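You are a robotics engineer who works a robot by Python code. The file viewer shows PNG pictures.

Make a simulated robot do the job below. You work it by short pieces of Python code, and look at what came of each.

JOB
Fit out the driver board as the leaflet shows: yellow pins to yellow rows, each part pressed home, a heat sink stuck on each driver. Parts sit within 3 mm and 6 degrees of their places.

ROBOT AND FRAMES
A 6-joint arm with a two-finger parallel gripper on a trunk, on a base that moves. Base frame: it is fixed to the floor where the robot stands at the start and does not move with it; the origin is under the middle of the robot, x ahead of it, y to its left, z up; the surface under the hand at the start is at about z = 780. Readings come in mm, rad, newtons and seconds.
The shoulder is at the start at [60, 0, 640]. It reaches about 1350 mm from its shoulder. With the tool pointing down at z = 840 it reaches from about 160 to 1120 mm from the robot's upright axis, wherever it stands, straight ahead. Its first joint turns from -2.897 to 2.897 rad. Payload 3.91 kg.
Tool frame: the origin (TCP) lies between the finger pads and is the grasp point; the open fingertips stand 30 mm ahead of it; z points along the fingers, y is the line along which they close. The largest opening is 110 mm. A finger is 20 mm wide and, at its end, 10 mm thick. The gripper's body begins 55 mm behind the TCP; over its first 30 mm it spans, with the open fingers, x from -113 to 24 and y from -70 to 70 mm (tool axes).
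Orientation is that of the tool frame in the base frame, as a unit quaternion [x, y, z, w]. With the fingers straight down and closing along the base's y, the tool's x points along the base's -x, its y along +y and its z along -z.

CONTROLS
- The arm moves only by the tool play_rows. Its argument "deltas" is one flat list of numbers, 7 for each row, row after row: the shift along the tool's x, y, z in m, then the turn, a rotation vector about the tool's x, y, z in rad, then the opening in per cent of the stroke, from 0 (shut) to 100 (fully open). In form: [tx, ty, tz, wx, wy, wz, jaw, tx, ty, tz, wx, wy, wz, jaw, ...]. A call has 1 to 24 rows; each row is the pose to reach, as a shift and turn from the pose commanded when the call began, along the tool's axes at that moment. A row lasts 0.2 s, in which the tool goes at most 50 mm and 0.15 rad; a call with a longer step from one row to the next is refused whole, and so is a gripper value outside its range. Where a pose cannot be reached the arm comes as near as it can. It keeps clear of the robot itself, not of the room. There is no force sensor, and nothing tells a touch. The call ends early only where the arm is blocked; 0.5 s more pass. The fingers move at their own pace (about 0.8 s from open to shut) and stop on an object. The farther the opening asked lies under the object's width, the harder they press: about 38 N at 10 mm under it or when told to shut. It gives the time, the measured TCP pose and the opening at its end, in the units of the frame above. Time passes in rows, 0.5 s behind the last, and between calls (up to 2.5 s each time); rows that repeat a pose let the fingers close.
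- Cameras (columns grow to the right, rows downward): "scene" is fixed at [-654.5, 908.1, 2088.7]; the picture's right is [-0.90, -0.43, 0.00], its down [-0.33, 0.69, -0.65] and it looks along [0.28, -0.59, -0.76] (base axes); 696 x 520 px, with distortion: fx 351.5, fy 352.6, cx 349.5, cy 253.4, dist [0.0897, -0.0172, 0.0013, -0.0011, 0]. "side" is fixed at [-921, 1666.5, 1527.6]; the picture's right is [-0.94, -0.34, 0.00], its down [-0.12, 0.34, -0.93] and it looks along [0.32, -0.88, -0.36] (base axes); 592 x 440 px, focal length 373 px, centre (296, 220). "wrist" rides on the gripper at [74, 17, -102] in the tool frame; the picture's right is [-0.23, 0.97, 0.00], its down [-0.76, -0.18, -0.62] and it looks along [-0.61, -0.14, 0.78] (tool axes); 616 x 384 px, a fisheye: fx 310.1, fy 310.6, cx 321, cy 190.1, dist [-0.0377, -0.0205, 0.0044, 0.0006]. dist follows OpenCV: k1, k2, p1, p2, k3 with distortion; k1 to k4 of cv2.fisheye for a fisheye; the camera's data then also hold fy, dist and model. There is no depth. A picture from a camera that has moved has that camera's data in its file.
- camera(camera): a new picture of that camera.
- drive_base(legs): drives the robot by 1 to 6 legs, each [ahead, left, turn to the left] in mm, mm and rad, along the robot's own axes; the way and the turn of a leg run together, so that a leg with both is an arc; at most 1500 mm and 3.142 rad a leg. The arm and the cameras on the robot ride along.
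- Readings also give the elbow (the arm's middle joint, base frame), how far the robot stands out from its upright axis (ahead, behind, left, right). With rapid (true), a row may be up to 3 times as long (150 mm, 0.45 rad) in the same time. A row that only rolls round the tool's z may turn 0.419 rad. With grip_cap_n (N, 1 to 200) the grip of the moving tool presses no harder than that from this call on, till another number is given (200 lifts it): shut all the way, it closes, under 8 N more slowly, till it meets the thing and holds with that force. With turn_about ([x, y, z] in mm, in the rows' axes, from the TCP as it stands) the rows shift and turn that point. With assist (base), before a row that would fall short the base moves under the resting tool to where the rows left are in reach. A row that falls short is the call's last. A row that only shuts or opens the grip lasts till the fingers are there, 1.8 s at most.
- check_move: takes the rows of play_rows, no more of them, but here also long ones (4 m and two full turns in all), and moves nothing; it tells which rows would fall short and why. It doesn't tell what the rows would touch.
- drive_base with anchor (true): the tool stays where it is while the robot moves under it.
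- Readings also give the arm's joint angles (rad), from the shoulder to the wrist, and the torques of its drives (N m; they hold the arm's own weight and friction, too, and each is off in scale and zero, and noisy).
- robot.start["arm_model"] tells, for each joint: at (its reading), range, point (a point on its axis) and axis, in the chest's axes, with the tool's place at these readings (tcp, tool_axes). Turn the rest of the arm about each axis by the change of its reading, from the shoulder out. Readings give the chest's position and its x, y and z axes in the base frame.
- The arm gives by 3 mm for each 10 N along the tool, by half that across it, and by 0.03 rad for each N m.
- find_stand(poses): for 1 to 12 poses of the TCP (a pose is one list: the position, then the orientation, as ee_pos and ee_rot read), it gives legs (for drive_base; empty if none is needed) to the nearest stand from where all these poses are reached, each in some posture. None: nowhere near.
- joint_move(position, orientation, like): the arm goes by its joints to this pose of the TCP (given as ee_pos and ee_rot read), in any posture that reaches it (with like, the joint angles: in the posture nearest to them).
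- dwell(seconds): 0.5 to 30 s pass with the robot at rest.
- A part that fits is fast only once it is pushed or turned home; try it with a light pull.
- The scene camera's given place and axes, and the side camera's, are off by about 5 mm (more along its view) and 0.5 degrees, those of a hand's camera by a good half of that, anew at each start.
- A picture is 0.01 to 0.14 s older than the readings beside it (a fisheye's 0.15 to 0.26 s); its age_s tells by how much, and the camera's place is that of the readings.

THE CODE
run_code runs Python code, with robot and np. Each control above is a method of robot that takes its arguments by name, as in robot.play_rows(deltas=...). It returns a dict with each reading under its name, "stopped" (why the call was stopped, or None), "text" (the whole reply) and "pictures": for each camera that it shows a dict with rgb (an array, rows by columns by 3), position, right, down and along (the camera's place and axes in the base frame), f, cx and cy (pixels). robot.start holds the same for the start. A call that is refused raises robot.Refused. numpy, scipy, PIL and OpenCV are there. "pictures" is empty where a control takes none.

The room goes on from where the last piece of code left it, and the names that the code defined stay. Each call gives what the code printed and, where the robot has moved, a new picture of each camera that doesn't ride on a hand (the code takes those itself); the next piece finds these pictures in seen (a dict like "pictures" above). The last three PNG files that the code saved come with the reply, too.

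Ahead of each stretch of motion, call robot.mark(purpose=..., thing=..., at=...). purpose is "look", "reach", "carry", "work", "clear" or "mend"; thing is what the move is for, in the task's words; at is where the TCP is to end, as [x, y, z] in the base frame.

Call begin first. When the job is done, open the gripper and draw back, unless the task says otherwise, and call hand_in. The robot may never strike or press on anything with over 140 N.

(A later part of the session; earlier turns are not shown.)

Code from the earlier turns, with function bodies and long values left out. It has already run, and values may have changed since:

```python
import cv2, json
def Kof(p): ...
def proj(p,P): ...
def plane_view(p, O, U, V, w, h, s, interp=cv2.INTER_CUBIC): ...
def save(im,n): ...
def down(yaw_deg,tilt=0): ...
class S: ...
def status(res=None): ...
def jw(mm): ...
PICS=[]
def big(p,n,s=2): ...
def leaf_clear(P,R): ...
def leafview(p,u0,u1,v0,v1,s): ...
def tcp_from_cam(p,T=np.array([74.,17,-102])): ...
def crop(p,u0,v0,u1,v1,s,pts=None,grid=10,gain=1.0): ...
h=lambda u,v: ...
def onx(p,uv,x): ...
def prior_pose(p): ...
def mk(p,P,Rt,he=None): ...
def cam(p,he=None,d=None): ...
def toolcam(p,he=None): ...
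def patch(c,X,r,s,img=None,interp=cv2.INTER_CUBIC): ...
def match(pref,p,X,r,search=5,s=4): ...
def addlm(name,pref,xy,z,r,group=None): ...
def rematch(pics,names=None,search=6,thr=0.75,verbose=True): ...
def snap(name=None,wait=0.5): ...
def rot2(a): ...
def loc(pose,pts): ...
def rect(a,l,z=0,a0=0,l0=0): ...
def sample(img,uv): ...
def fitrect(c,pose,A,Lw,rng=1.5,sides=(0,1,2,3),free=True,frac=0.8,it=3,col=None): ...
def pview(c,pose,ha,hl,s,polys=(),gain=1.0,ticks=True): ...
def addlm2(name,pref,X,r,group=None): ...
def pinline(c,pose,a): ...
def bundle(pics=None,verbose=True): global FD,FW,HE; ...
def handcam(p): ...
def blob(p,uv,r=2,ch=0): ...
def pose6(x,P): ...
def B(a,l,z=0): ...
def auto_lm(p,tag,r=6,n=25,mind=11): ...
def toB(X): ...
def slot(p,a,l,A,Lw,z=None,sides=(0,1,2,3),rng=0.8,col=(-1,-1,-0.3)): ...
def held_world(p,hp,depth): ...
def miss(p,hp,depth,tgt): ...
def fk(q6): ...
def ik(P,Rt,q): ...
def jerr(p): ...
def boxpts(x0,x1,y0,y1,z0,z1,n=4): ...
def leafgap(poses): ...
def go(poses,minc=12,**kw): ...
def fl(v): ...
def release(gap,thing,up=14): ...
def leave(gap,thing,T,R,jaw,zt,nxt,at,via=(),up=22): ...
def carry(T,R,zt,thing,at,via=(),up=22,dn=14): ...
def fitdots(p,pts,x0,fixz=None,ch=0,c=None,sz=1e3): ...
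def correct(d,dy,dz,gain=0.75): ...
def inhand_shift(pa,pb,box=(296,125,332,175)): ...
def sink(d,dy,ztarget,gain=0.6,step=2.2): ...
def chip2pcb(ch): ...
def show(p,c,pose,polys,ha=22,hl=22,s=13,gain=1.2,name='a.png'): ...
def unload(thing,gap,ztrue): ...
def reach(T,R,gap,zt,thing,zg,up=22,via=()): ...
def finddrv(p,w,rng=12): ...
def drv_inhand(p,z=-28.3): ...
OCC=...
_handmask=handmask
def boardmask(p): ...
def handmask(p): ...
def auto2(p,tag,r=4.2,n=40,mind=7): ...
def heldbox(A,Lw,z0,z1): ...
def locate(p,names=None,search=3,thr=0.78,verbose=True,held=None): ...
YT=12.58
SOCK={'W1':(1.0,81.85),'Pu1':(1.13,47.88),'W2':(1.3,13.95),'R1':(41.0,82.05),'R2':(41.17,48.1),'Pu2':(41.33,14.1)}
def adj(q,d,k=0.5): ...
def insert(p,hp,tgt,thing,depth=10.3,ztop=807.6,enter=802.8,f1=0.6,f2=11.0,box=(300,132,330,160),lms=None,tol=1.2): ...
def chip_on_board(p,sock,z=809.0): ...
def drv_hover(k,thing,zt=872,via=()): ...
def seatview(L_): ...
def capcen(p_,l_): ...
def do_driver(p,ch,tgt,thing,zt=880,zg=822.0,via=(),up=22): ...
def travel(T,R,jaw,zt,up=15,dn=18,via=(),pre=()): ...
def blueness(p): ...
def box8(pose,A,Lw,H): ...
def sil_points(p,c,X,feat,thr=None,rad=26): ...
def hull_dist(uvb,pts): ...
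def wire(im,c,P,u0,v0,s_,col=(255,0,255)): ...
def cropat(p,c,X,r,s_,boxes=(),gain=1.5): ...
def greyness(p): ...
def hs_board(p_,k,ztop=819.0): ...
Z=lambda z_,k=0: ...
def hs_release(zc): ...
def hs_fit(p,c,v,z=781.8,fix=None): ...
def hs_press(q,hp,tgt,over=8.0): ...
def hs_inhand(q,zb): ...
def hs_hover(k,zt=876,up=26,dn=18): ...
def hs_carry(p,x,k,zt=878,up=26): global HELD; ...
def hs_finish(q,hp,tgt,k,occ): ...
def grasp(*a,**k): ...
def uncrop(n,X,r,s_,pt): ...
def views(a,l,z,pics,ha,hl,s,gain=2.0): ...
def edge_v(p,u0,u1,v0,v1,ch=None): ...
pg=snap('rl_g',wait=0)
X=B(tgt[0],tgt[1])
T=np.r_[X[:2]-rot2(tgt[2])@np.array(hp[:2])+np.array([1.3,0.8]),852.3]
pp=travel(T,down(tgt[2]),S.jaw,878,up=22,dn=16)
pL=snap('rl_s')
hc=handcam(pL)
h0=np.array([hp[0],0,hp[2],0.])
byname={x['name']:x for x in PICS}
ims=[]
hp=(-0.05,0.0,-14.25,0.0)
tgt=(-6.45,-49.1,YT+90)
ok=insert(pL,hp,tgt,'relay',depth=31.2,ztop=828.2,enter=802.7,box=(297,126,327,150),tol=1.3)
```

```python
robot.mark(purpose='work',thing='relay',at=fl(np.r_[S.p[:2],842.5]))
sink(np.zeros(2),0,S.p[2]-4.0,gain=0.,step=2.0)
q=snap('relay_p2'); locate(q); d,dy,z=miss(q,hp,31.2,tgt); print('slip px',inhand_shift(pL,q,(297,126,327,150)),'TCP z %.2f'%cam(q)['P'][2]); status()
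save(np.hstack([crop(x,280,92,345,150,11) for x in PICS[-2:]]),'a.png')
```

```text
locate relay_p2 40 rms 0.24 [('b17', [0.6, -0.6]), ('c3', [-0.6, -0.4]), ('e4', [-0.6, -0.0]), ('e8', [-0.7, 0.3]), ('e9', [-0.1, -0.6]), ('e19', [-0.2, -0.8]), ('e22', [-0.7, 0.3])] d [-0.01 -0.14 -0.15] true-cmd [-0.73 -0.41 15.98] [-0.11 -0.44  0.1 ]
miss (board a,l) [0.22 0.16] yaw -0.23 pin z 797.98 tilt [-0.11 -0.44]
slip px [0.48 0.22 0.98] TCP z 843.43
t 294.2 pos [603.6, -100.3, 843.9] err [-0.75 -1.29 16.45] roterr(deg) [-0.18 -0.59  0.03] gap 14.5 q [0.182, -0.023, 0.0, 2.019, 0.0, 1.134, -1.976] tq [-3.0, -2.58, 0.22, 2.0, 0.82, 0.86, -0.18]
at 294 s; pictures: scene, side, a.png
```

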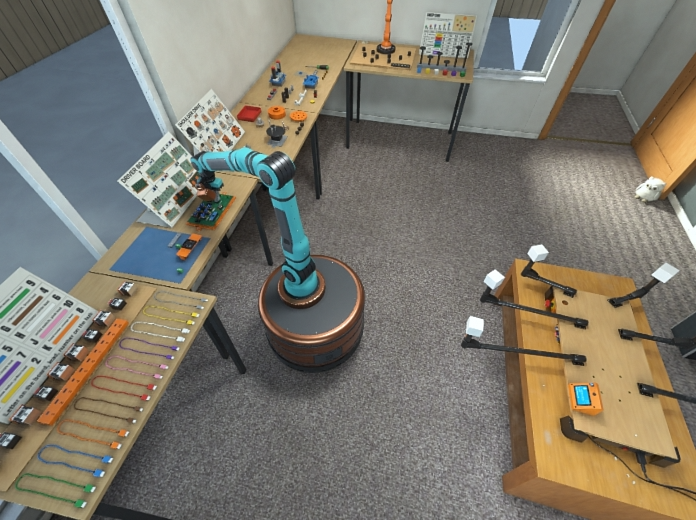

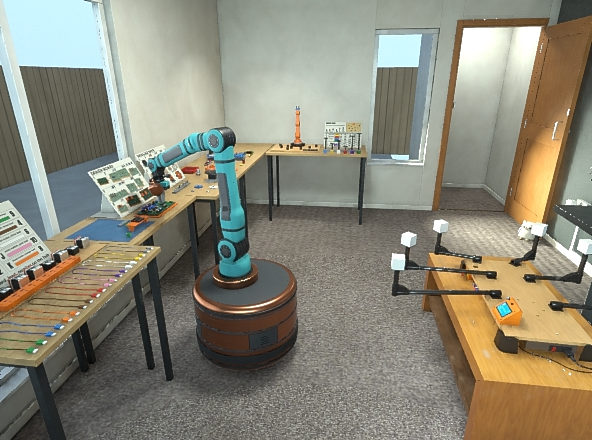

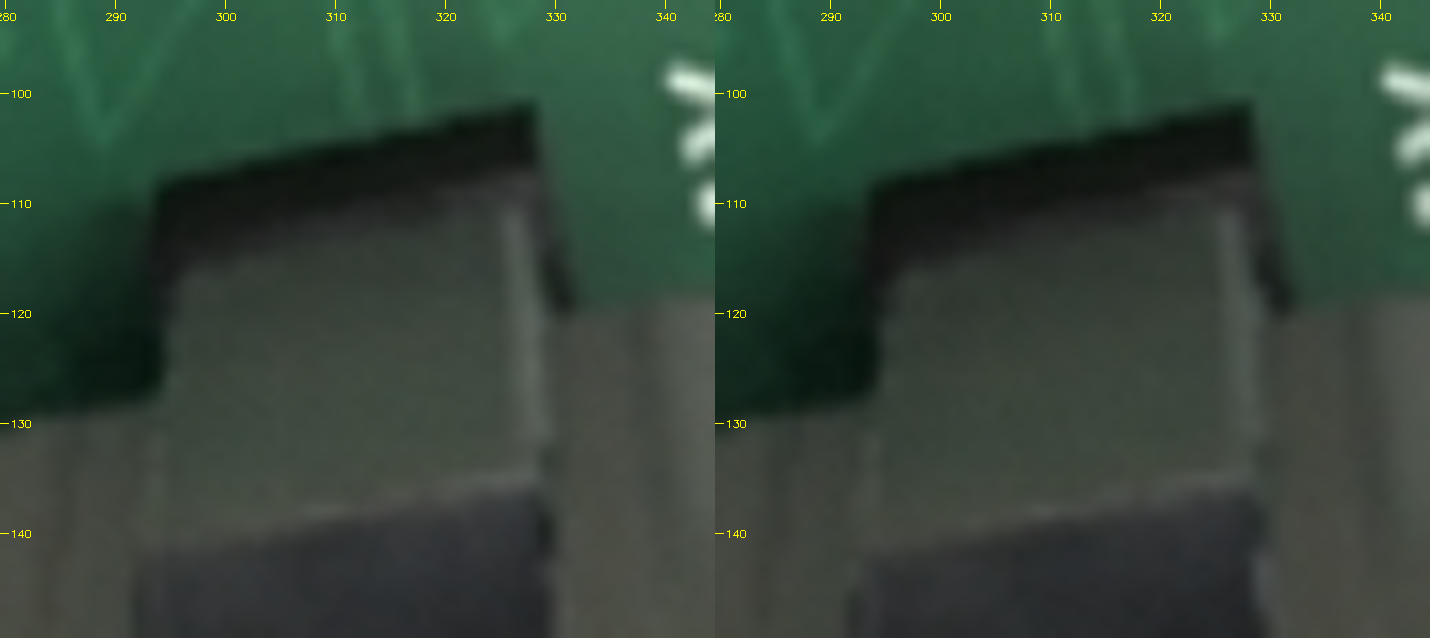

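```python
OCC['relay'][4]=35
byname={x['name']:x for x in PICS}
def seenin(X,margin=25):
    out=[]
    for x in PICS:
        try: c=cam(x)
        except Exception as e: continue
        d=np.array(X)-c['position']
        if d@c['along']<30: continue
        u,v=proj(c,np.array(X,float))[0]
        if margin<u<616-margin and 12<v<384-margin and not _handmask(x)[int(v),int(u)]>50: out.append((round(np.linalg.norm(d)),x['name'],int(u),int(v),np.round(c['position']).tolist()))
    return sorted(out)
for X in ([568,232,795],[455,346,795]):
    L=seenin(X); print(len(L))
    for l in L[:22]: print(l)
```

```text
11
(157, 'rl_g', 507, 43, [653.0, 202.0, 924.0])
(165, 'fb_l', 398, 132, [609.0, 158.0, 937.0])
(169, 'fb_h', 394, 122, [608.0, 161.0, 943.0])
(181, 'fr_g', 407, 220, [617.0, 111.0, 921.0])
(182, 'rl_h', 483, 28, [654.0, 204.0, 953.0])
(188, 'Wa_h', 508, 135, [646.0, 131.0, 932.0])
(195, 'H1_h', 561, 67, [695.0, 177.0, 932.0])
(195, 'H2_h', 561, 53, [704.0, 221.0, 934.0])
(195, 'fr_h', 404, 196, [621.0, 113.0, 940.0])
(236, 'nano_h3', 589, 101, [754.0, 209.0, 938.0])
(262, 'mat1', 285, 113, [459.0, 251.0, 1033.0])
6
(156, 'P_b_h', 395, 117, [495.0, 284.0, 933.0])
(173, 'H6_h', 457, 140, [506.0, 254.0, 932.0])
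(191, 'Wb_h', 544, 86, [582.0, 308.0, 933.0])
(202, 'R_b_h', 506, 161, [570.0, 257.0, 934.0])
(240, 'P_a_h', 572, 159, [633.0, 260.0, 932.0])
(291, 'rl_h', 576, 171, [654.0, 204.0, 953.0])
at 294 s; pictures: none, as the robot has not moved
```

```python
def tiles(X,names,r=30,s=6,boxes=(),gain=1.2,ncol=4):
    ims=[]
    for n in names:
        im=cropat(byname[n],cam(byname[n]),np.array(X,float),r,s,boxes,gain).copy(); cv2.putText(im,n,(4,14),0,0.5,(255,255,0),1); ims.append(im)
    while len(ims)%ncol: ims.append(np.zeros_like(ims[0]))
    return np.vstack([np.hstack(ims[i:i+ncol]) for i in range(0,len(ims),ncol)])
N1=['rl_g','fb_l','fb_h','fr_g','Wa_h','H1_h','H2_h','mat1']; N2=['P_b_h','H6_h','Wb_h','R_b_h','P_a_h','rl_h']
save(tiles([568,232,795],N1),'a.png'); save(tiles([455,346,795],N2),'b.png')
```

```text
at 294 s; pictures: a.png, b.png
```

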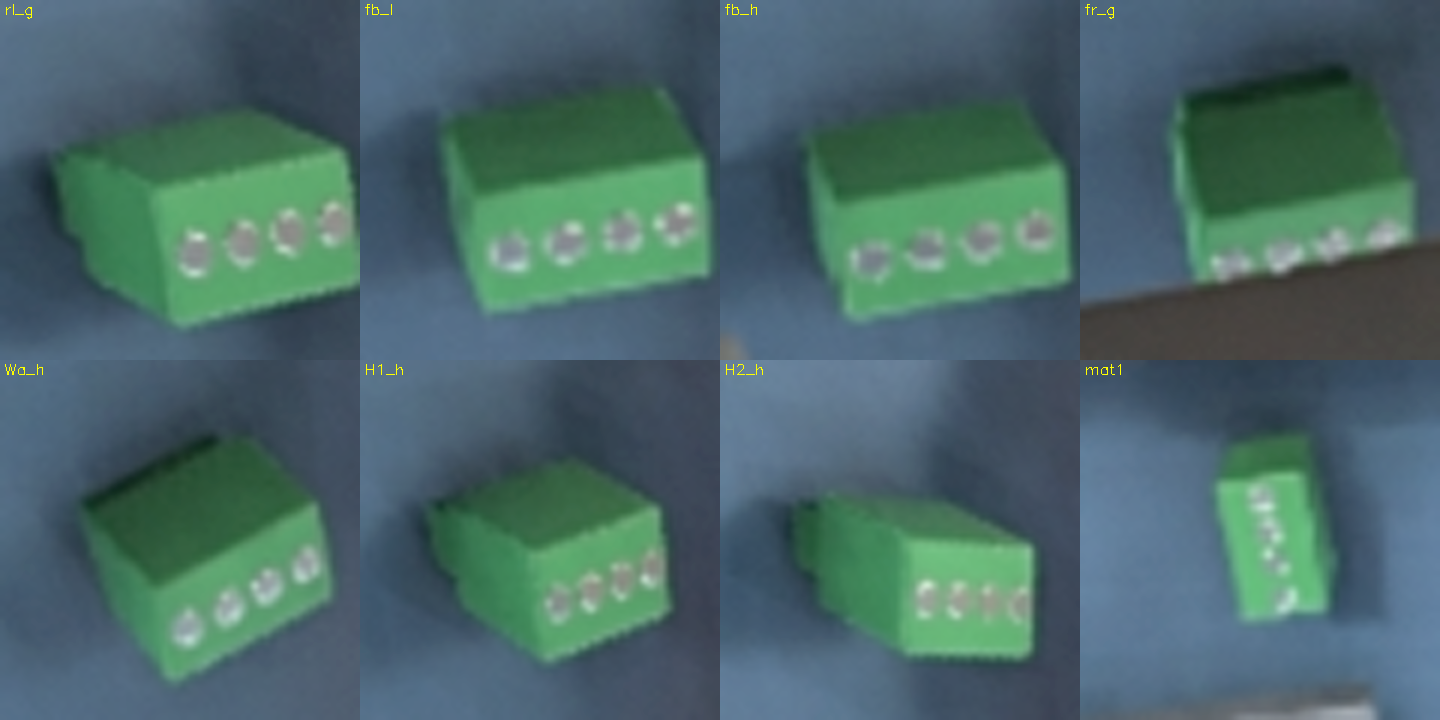

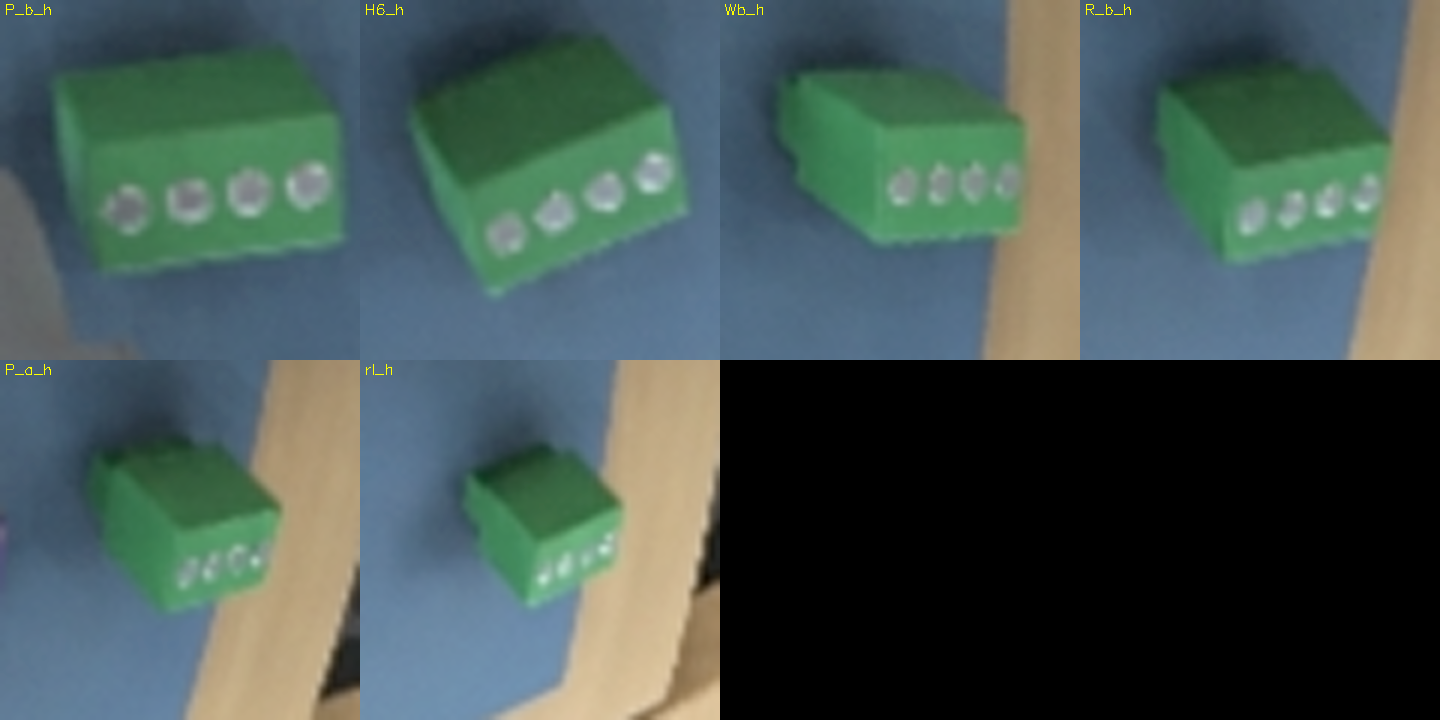

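```python
from scipy.optimize import least_squares
def t2uv(n,X,pts,r=30,s=6):
    u,v=np.round(proj(cam(byname[n]),np.array(X,float))[0]).astype(int); u0=int(np.clip(u-r,0,616-2*r)); v0=int(np.clip(v-r,0,384-2*r))
    return [None if q is None else np.array([u0+q[0]/s-.5,v0+q[1]/s-.5]) for q in pts]
O1={'rl_g':[(153,190),(345,150),None,(180,328),(70,152),(245,108)],
'fb_l':[(112,198),(345,157),(352,273),(127,313),(83,120),(302,86)],
'fb_h':[(115,203),(343,163),(352,280),(128,320),(88,133),(300,98)],
'Wa_h':[(157,228),(316,143),(333,237),(173,324),(88,155),(248,76)],
'H1_h':[(170,190),(300,147),(312,250),(187,303),None,(210,98)],
'H2_h':[(183,180),(313,186),(313,297),(188,297),None,None]}
O2={'P_b_h':[(88,145),(336,112),(345,240),(103,275),(55,75),(290,45)],
'H6_h':[(103,190),(308,105),(330,212),(133,297),(50,110),(243,32)],
'Wb_h':[(160,126),(304,120),(302,232),(158,243),(82,72),(222,70)],
'R_b_h':[(155,170),(310,140),(300,236),(148,265),(85,97),(245,68)],
'P_a_h':[(180,170),(281,148),(268,222),(166,254),None,(218,83)]}
def plugc(x,dims):
    A,Lw,zt,H=dims; pose=(x[0],x[1],zt,x[2])
    return loc(pose,[[A/2,-Lw/2,0],[-A/2,-Lw/2,0],[-A/2,Lw/2,0],[A/2,Lw/2,0],[A/2,-Lw/2,-H],[-A/2,-Lw/2,-H]])
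def res(x):
    r=[]
    for O,X,xx in ((O1,[568,232,795],x[:3]),(O2,[455,346,795],x[3:6])):
        C=plugc(xx,x[6:])
        for n,pts in O.items():
            uv=t2uv(n,X,pts); pr=proj(cam(byname[n]),C)
            for a,b in zip(uv,pr):
                if a is not None: r+=list(a-b)
    return np.array(r)
so=least_squares(res,[568,232,12,455,346,15,20,11,803,15],loss='soft_l1'); print(so.x, np.sqrt((so.fun**2).mean()))
PL1=np.r_[so.x[:2],so.x[8],so.x[2]]; PL2=np.r_[so.x[3:5],so.x[8],so.x[5]]; PD=so.x[6:]
bx=lambda P:[box8(P,PD[0],PD[1],-PD[3]),box8(P-[0,0,PD[3],0],17.6,6.6,-(P[2]-PD[3]-782))]
save(tiles([568,232,795],N1,boxes=bx(PL1)),'a.png'); save(tiles([455,346,795],N2,boxes=bx(PL2)),'b.png')
```

```text
[564.47 233.9   13.09 454.15 343.4   12.68  20.44  11.6  802.36  14.53] 0.7118781509447398
at 294 s; pictures: a.png, b.png
```

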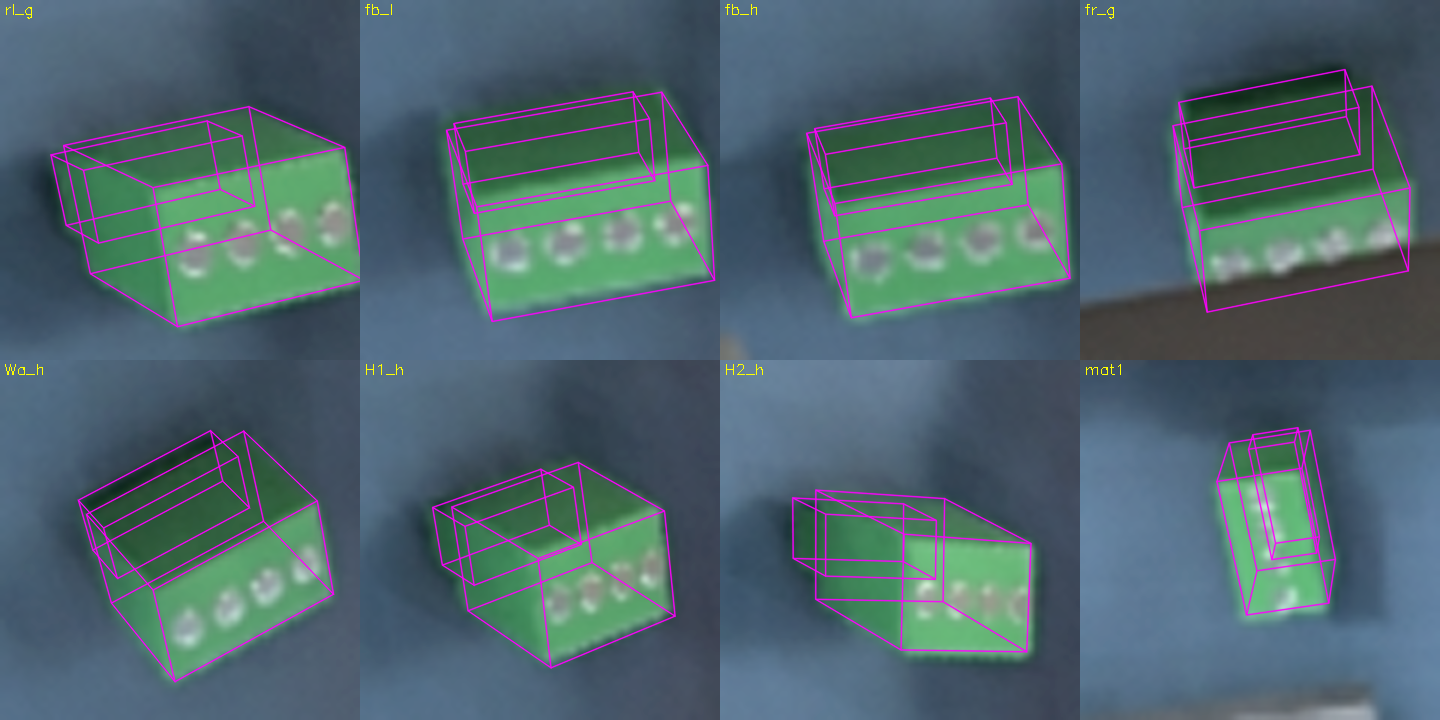

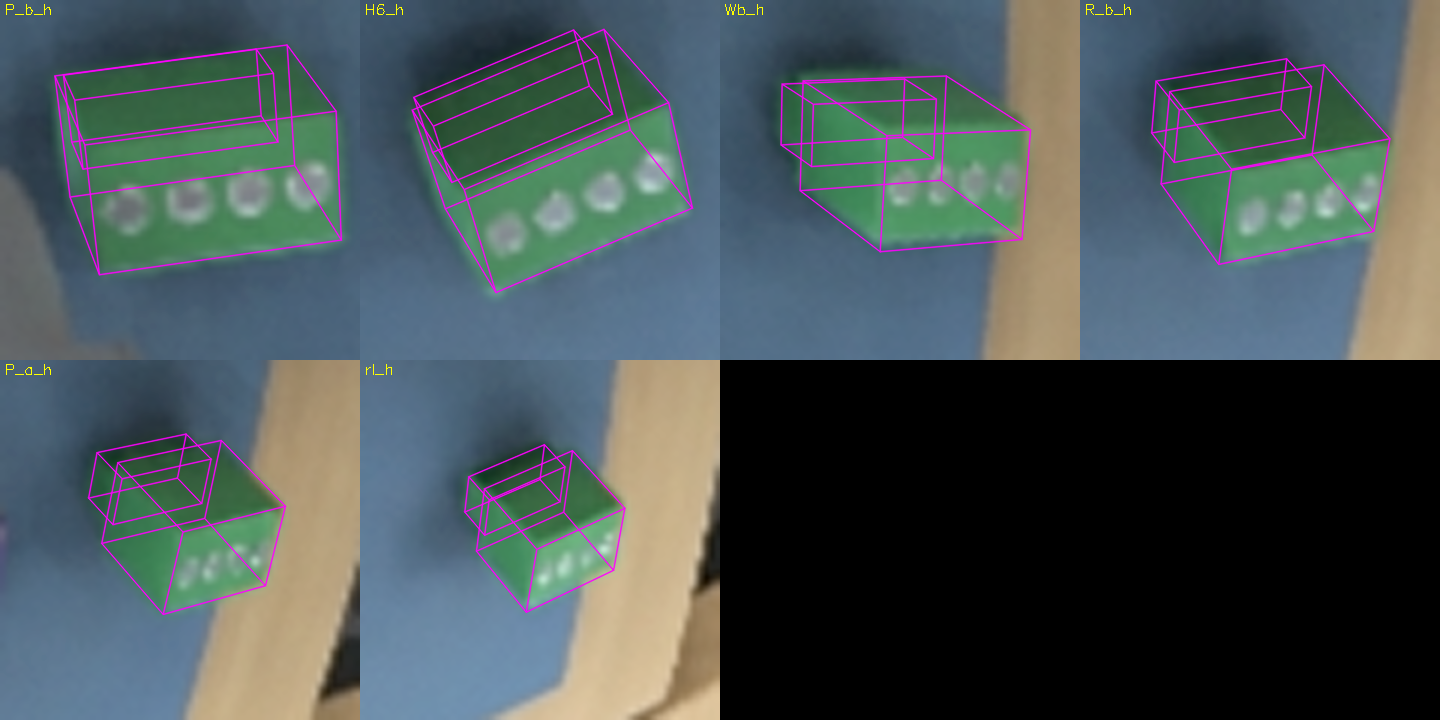

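```python
for X in ([505,215,831],[518,155,800],[492,275,800]):
    L=seenin(X); print(len(L))
    for l in L[:14]: print(l)
def bigs(names,s=1.3):
    ims=[]
    for n in names:
        im=cv2.resize(byname[n]['rgb'],None,fx=s,fy=s,interpolation=cv2.INTER_CUBIC).copy(); cv2.putText(im,n,(4,14),0,0.5,(255,255,0),1); ims.append(im)
    return np.vstack([np.hstack(ims[i:i+2]) for i in range(0,len(ims),2)])
save(bigs(['mat1','H6_h','R_b_h','fb_h']),'a.png')
```

```text
3
(159, 'fb_l', 536, 145, [609.0, 158.0, 937.0])
(161, 'fb_h', 531, 133, [608.0, 161.0, 943.0])
(210, 'mat1', 258, 50, [459.0, 251.0, 1033.0])
5
(162, 'fr_g', 523, 107, [617.0, 111.0, 921.0])
(179, 'fr_h', 510, 92, [621.0, 113.0, 940.0])
(259, 'mat1', 192, 58, [459.0, 251.0, 1033.0])
(297, 'board1b', 573, 66, [522.0, -63.0, 1001.0])
(301, 'board1', 578, 56, [526.0, -70.0, 1000.0])
8
(134, 'H6_h', 366, 23, [506.0, 254.0, 932.0])
(157, 'R_b_h', 484, 42, [570.0, 257.0, 934.0])
(193, 'P_a_h', 571, 59, [633.0, 260.0, 932.0])
(215, 'fb_l', 496, 199, [609.0, 158.0, 937.0])
(217, 'fb_h', 493, 190, [608.0, 161.0, 943.0])
(233, 'rl_h', 570, 98, [654.0, 204.0, 953.0])
(236, 'mat1', 347, 30, [459.0, 251.0, 1033.0])
(249, 'Wa_h', 587, 166, [646.0, 131.0, 932.0])
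at 294 s; pictures: a.png
```

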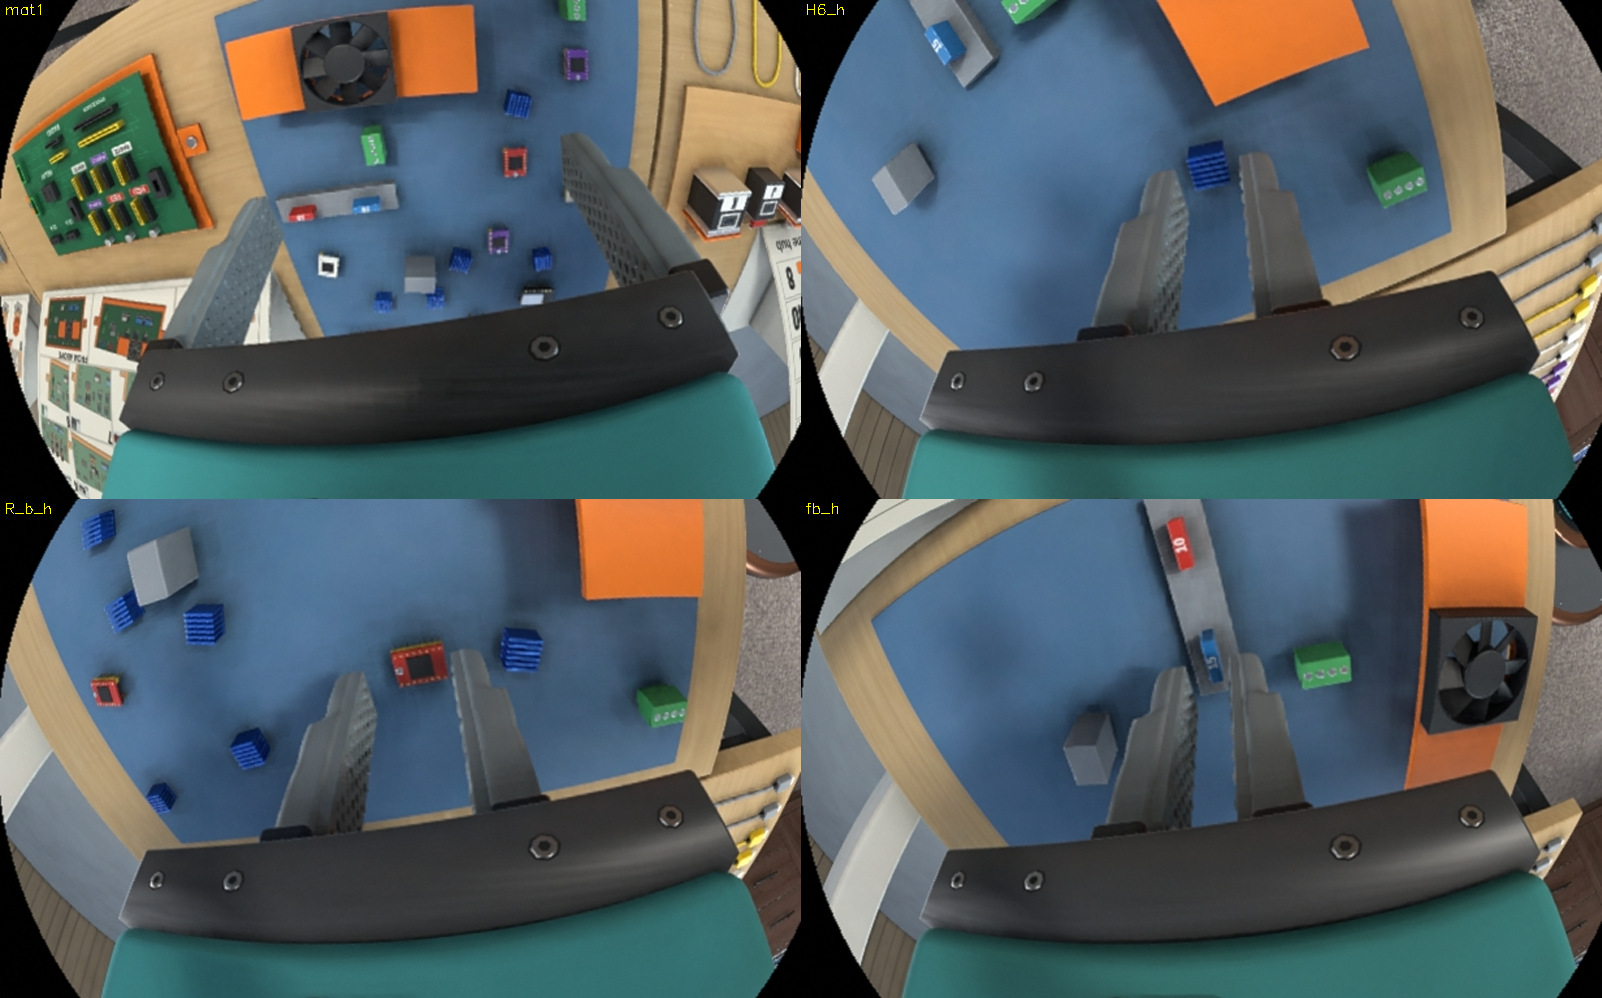

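```python
a=np.hstack([crop(byname['fr_h'],460,60,580,240,4,grid=20),crop(byname['fr_g'],470,60,590,240,4,grid=20),crop(byname['rl_h'],516,0,616,180,4,grid=20)])
save(a,'a.png')
save(crop(byname['mat1'],160,0,390,110,6,grid=20),'b.png')
b=np.hstack([crop(byname['fb_h'],450,0,590,240,4,grid=20),crop(byname['Wa_h'],476,0,616,240,4,grid=20),crop(byname['P_a_h'],516,0,616,240,4,grid=20)])
save(b,'c.png')
```

```text
at 294 s; pictures: a.png, b.png, c.png
```

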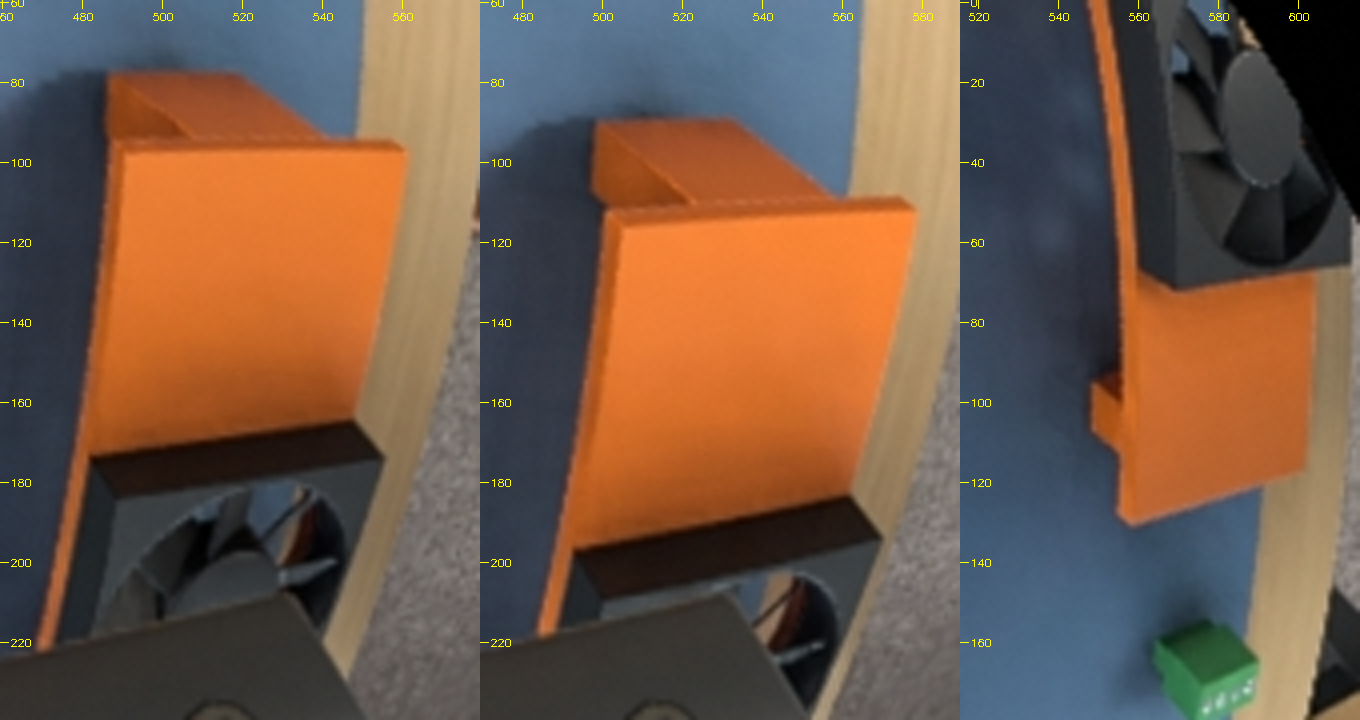

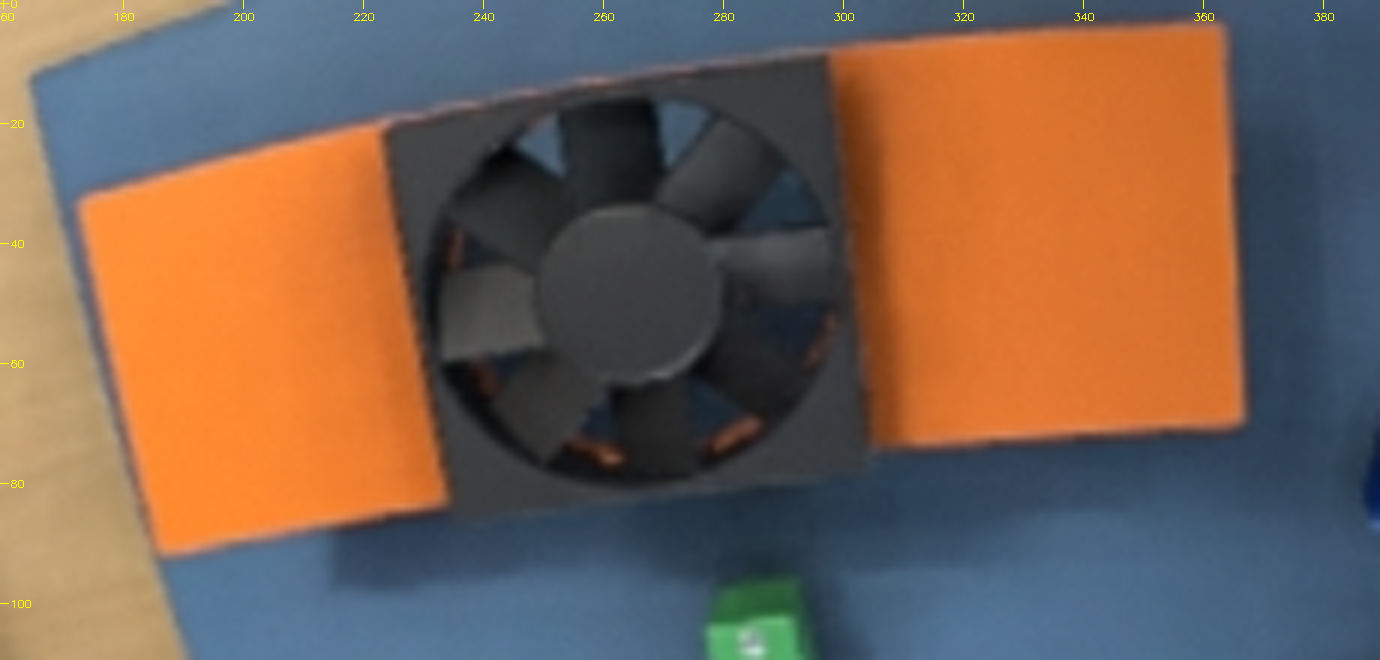

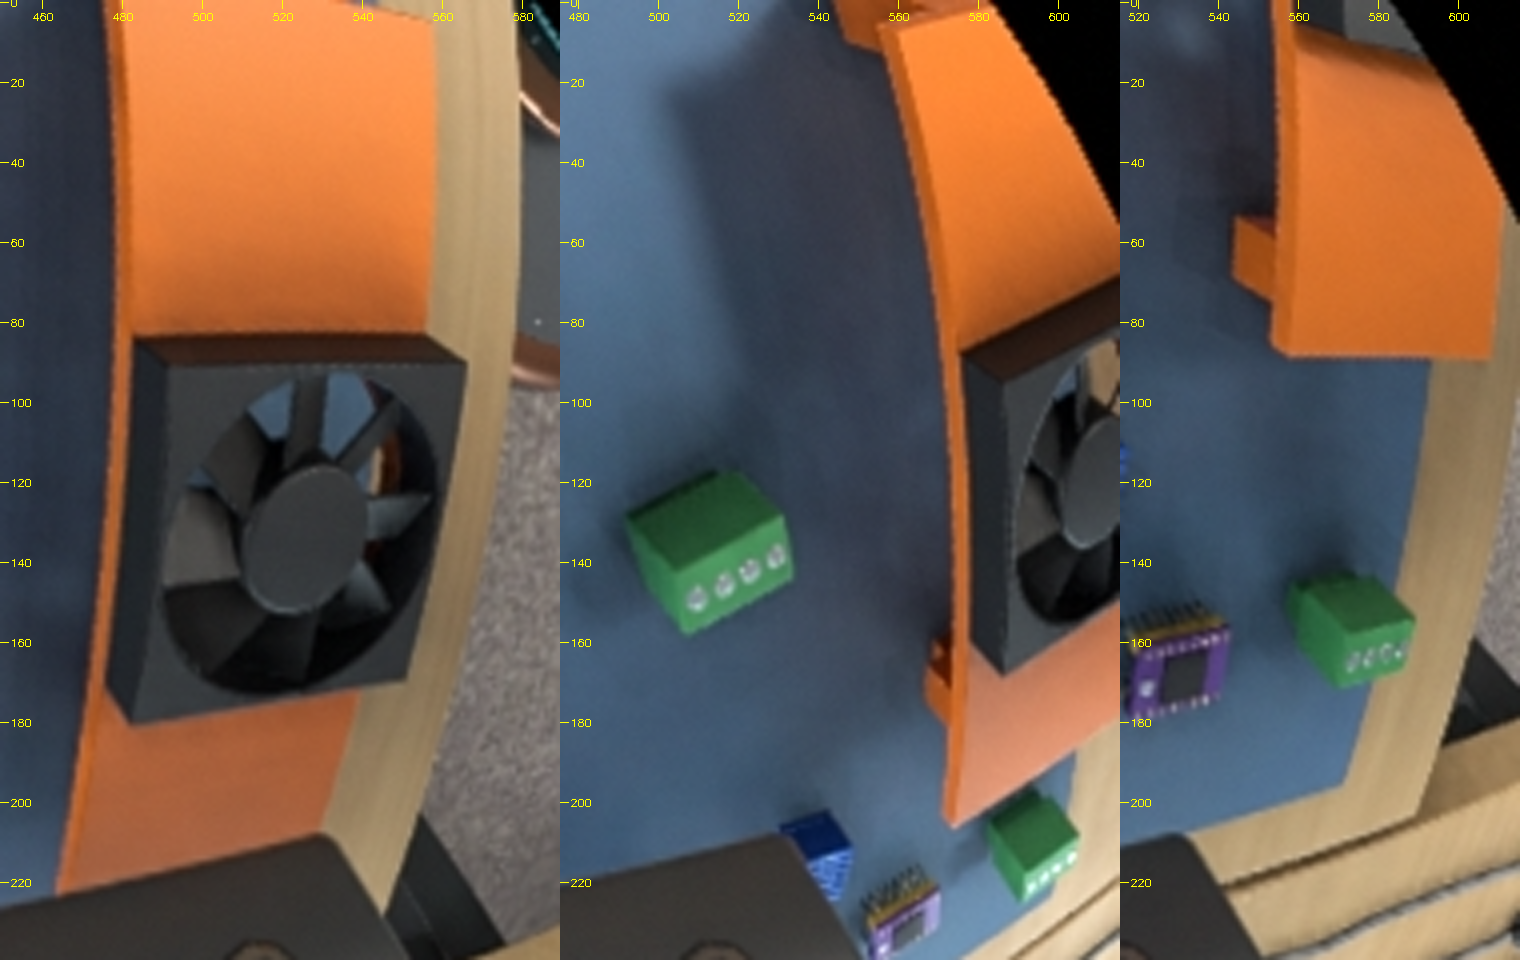

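```python
OB={'fr_h':{'dfr':(490.25,97.5),'dnr':(561.25,96.5),'ffr':(488.5,184.25),'fnr':(555.75,173.75),'bfr':(482,173.75),'bnr':(547.75,164.5),'lfro':(486.5,77.5),'lnro':(519.5,77.75),'lfri':(486,93.3)},
'fr_g':{'dfr':(505,115.5),'dnr':(578.75,111.75),'ffr':(500,209),'fnr':(570.25,193.75),'lfro':(498.5,89.75),'lnro':(532.5,89),'lfri':(497.5,107)},
'rl_h':{'dfl':(558.25,131),'dnl':(602.5,116.25),'ffl':(569.75,72.25),'fnl':(613.25,65.25),'lfli':(548.25,95.25),'lflo':(548.25,107.5)},
'mat1':{'dnr':(172.3,33.7),'dfr':(186.7,92.5),'dfl':(367.2,70.3),'dnl':(363.8,3.2),'fnr':(223.2,20.7),'ffr':(234.8,86.5),'ffl':(304.8,77.8),'fnl':(297.7,8.5)},
'fb_h':{'ffr':(491,90.5),'fnr':(566.25,90),'fnl':(551,169.5),'ffl':(482.75,181),'dnr':(557.5,4)},
'Wa_h':{'dfr':(560,8.25),'dfl':(574.25,206.25),'ffr':(586.25,95),'ffl':(586.25,168.5)},
'P_a_h':{'dfl':(557.75,88.25),'dnl':(608.25,89),'lfli':(544.5,53.75),'lflo':(543.75,69)},
'H6_h':{'dfl':(319.5,80.3),'dnl':(437.2,34.1)},'R_b_h':{'dfl':(450.3,76.4),'dnl':(540.3,74.1)}}
def bpt(k,x):
    cx,cy,yw,W,L,zd,Fa,Fl,zf,la,lo,li,zb=x[:13]; sa=1 if k[1]=='f' else -1; sl=1 if k[2]=='l' else -1
    q={'d':(W/2,L/2,zd),'f':(Fa/2,Fl/2,zf),'b':(Fa/2,Fl/2,zd),'l':(la/2,lo if k[-1]=='o' else li,zb)}[k[0]]
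    return loc((cx,cy,0,yw),[[sa*q[0],sl*q[1],q[2]]])[0]
def resb(x): return np.concatenate([proj(cam(byname[n]),bpt(k,x))[0]-np.array(uv) for n,o in OB.items() for k,uv in o.items()])
sb=least_squares(resb,[505,215,10,48,140,831,48,48,838,20,68,60,786],loss='soft_l1'); print(np.round(sb.x,2),np.sqrt((sb.fun**2).mean()))
i=0
for n,o in OB.items():
    print(n,{k:np.round(sb.fun[i+2*j:i+2*j+2],1).tolist() for j,k in enumerate(o)}); i+=2*len(o)
BR=sb.x.copy()
print('plug1 in bridge axes',rot2(-BR[2])@(PL1[:2]-BR[:2]))
```

```text
[504.34 217.81  10.24  49.9  138.29 817.05  49.65  50.02 826.85  24.05  69.15  59.48 788.26] 0.6267488897560943
fr_h {'dfr': [0.9, 0.4], 'dnr': [0.7, 0.6], 'ffr': [0.9, 0.3], 'fnr': [0.5, 0.1], 'bfr': [0.3, -0.2], 'bnr': [0.5, -0.3], 'lfro': [0.4, -0.1], 'lnro': [-0.1, -0.3], 'lfri': [0.1, -0.3]}
fr_g {'dfr': [-0.6, 1.1], 'dnr': [0.3, 0.2], 'ffr': [0.0, 1.8], 'fnr': [0.2, 0.8], 'lfro': [-0.7, 0.3], 'lnro': [0.0, -0.2], 'lfri': [-0.7, 0.1]}
rl_h {'dfl': [0.2, 0.4], 'dnl': [-0.8, 1.5], 'ffl': [-0.2, 0.7], 'fnl': [0.1, 0.6], 'lfli': [0.4, 0.5], 'lflo': [0.3, 0.3]}
mat1 {'dnr': [-0.2, -0.6], 'dfr': [-0.7, -0.5], 'dfl': [-0.5, -1.1], 'dnl': [-0.6, -0.5], 'fnr': [-0.8, 0.1], 'ffr': [0.1, -0.1], 'ffl': [-0.2, -0.5], 'fnl': [-1.2, -0.2]}
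fb_h {'ffr': [0.1, 0.1], 'fnr': [-0.9, -0.6], 'fnl': [-1.0, -0.5], 'ffl': [-1.1, -0.4], 'dnr': [-1.0, 0.2]}
Wa_h {'dfr': [-1.4, -1.8], 'dfl': [-0.3, 0.1], 'ffr': [-0.6, -0.2], 'ffl': [-0.4, 0.0]}
P_a_h {'dfl': [0.4, -0.4], 'dnl': [0.3, -0.4], 'lfli': [0.2, -0.5], 'lflo': [0.4, -0.5]}
H6_h {'dfl': [0.2, 0.5], 'dnl': [0.4, 1.1]}
R_b_h {'dfl': [-0.6, -0.3], 'dnl': [-1.5, -0.4]}
plug1 in bridge axes [62.04  5.15]
at 294 s; pictures: none, as the robot has not moved
```

```python
hc=handcam(byname['rl_s'])
im=plane_view(hc,np.array([-10,50,45.]),np.array([0,-1,0.]),np.array([0,0,-1.]),100,90,8).copy()
for v in range(-40,50,10):
    i=int((50-v)*8); cv2.line(im,(i,0),(i,720),(255,255,0),1); cv2.putText(im,str(v),(i+2,12),0,0.4,(255,255,0),1)
for z in range(-40,45,10):
    j=int((45-z)*8); cv2.line(im,(0,j),(800,j),(0,255,255),1); cv2.putText(im,str(z),(2,j-2),0,0.4,(0,255,255),1)
save(im,'a.png')
rows=[]
for k in ('pl1','pl2'):
    ims=[]
    for n in ['fb_s','blue fuse_p','fr_s','rl_s','relay_p']:
        c=cam(byname[n]); ps=np.r_[B(*SOCK[k],803.5),YT]
        ims.append(pview(c,ps,15,11,13,[loc(ps,rect(18.2,7.2)),(loc(ps,rect(22.8,12)),(255,255,0))],gain=1.5))
    rows.append(np.hstack(ims))
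save(np.vstack(rows),'b.png')
```

```text
at 294 s; pictures: a.png, b.png
```

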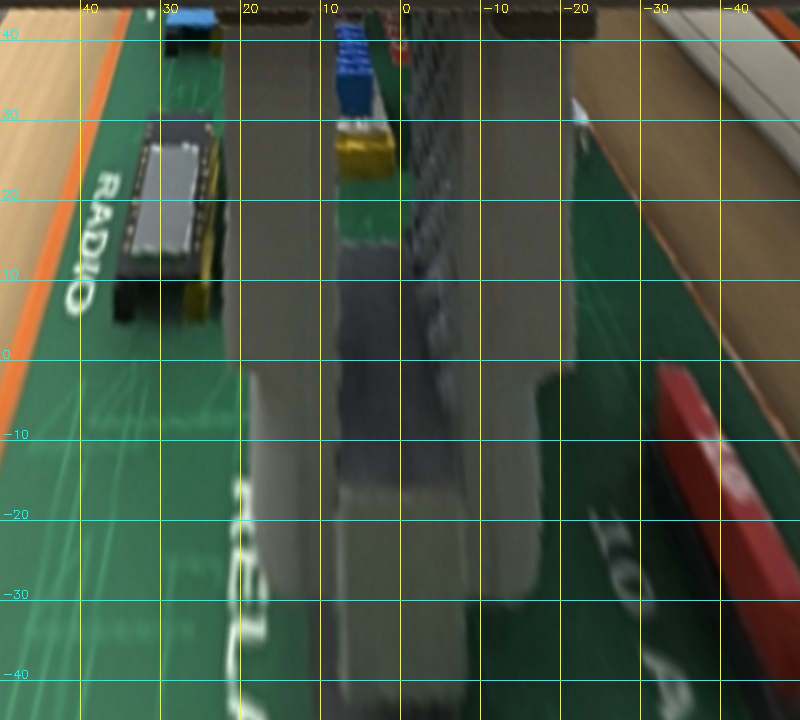

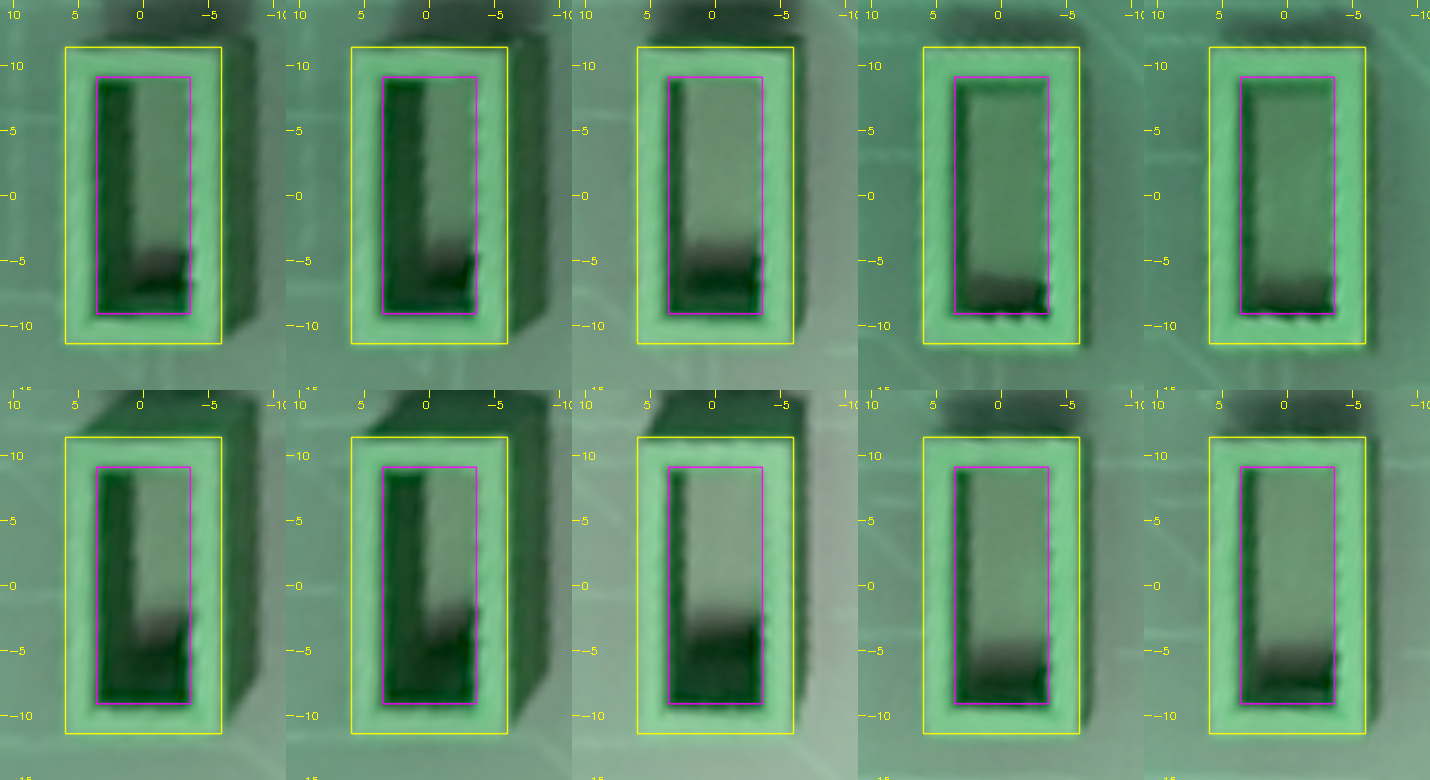

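```python
def clearance(poses,held=None,skip=()):
    """least gap between fingers / held box (A along hand a, L, z0, z1) and the things on the board or the bridge on the mat"""
    obs=[(k,np.r_[B(v[0],v[1])[:2],795.1,YT],v[2],v[3],v[4]) for k,v in OCC.items() if k not in skip]+[o for o in EXTRA if o[0] not in skip]
    best=(99,None,None); pts=[(S.p,S.R,S.jaw)]+list(poses)
    for a,b in zip(pts[:-1],pts[1:]):
        for t in np.linspace(0,1,8):
            P=a[0]*(1-t)+b[0]*t; M=(a[1] if t<.5 else b[1])@down(0).T; g=max(getattr(S,'hw',0) if held is not None else 0,(a[2]*(1-t)+b[2]*t)*1.1)/2
            Q=[[x,s*y,z] for s in (1,-1) for x in (-10,-5,0,5,10) for y,z in ((g,-31.5),(g+5,-31.5),(g+10,-31.5),(g+10,-15),(g+14,-1),(g,-15))]
            if held is not None:
                for (A,Lw,z0,a0) in held: Q+=[[a0+x,y,z0] for x in np.linspace(-A/2,A/2,5) for y in np.linspace(-Lw/2,Lw/2,5)]
            Q=P+np.array(Q)@M.T
            for k,ps,A,Lw,H in obs:
                q=(Q[:,:2]-ps[:2])@rot2(ps[3]); d=np.c_[np.abs(q)-[A/2,Lw/2],Q[:,2]-ps[2]-H]
                dd=np.linalg.norm(np.maximum(d,0),axis=1).min()
                if dd<best[0]: best=(round(dd,1),k,np.round(P))
    return best
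EXTRA=[('bridge',np.r_[BR[:2],782,BR[2]],50,138,35),('fan',np.r_[BR[:2],782,BR[2]],50,50,45)]
unload('relay',24,843.5)
T=np.r_[PL1[:2],845]
pp=travel(T,down(PL1[3]+90),jw(30),872,up=24)
print(clearance(pp,skip=('relay',)),np.array([x[0] for x in pp]).round(1)[:3])
robot.mark(purpose='reach',thing='green plug',at=fl(np.r_[T[:2],823])); go(pp)
p=snap('g1_h'); status(); c=cam(p)
r1=fitrect(c,PL1,20.4,11.6,rng=2.0,it=4); print(c['P'],r1)
big(p,'a.png'); save(pview(c,r1[0],16,16,18,[loc(r1[0],rect(*r1[1])),(loc(r1[0],rect(*r1[1],-14.5)),(255,255,0))],gain=1.3),'b.png')
```

```text
(np.float64(11.2), 'fan', array([565., 228., 859.])) [[604.3 -98.4 854.4]
 [601.3 -73.7 870.1]
 [596.1 -30.3 872. ]]
t 299.4 pos [564.3, 234.2, 845.7] err [-0.17  0.3   0.7 ] roterr(deg) [-0.27  0.21 -0.02] gap 29.1 q [-0.436, -0.019, 0.0, 2.009, -0.003, 1.154, -1.361] tq [-2.06, -25.59, 0.93, -19.86, 0.41, -0.18, -0.16]
[564.1  235.03 845.82] (array([565.7 , 233.94, 802.36,  12.96]), array([19.62, 11.84]), 0.0942399081676961)
at 299 s; pictures: scene, side, a.png, b.png
```

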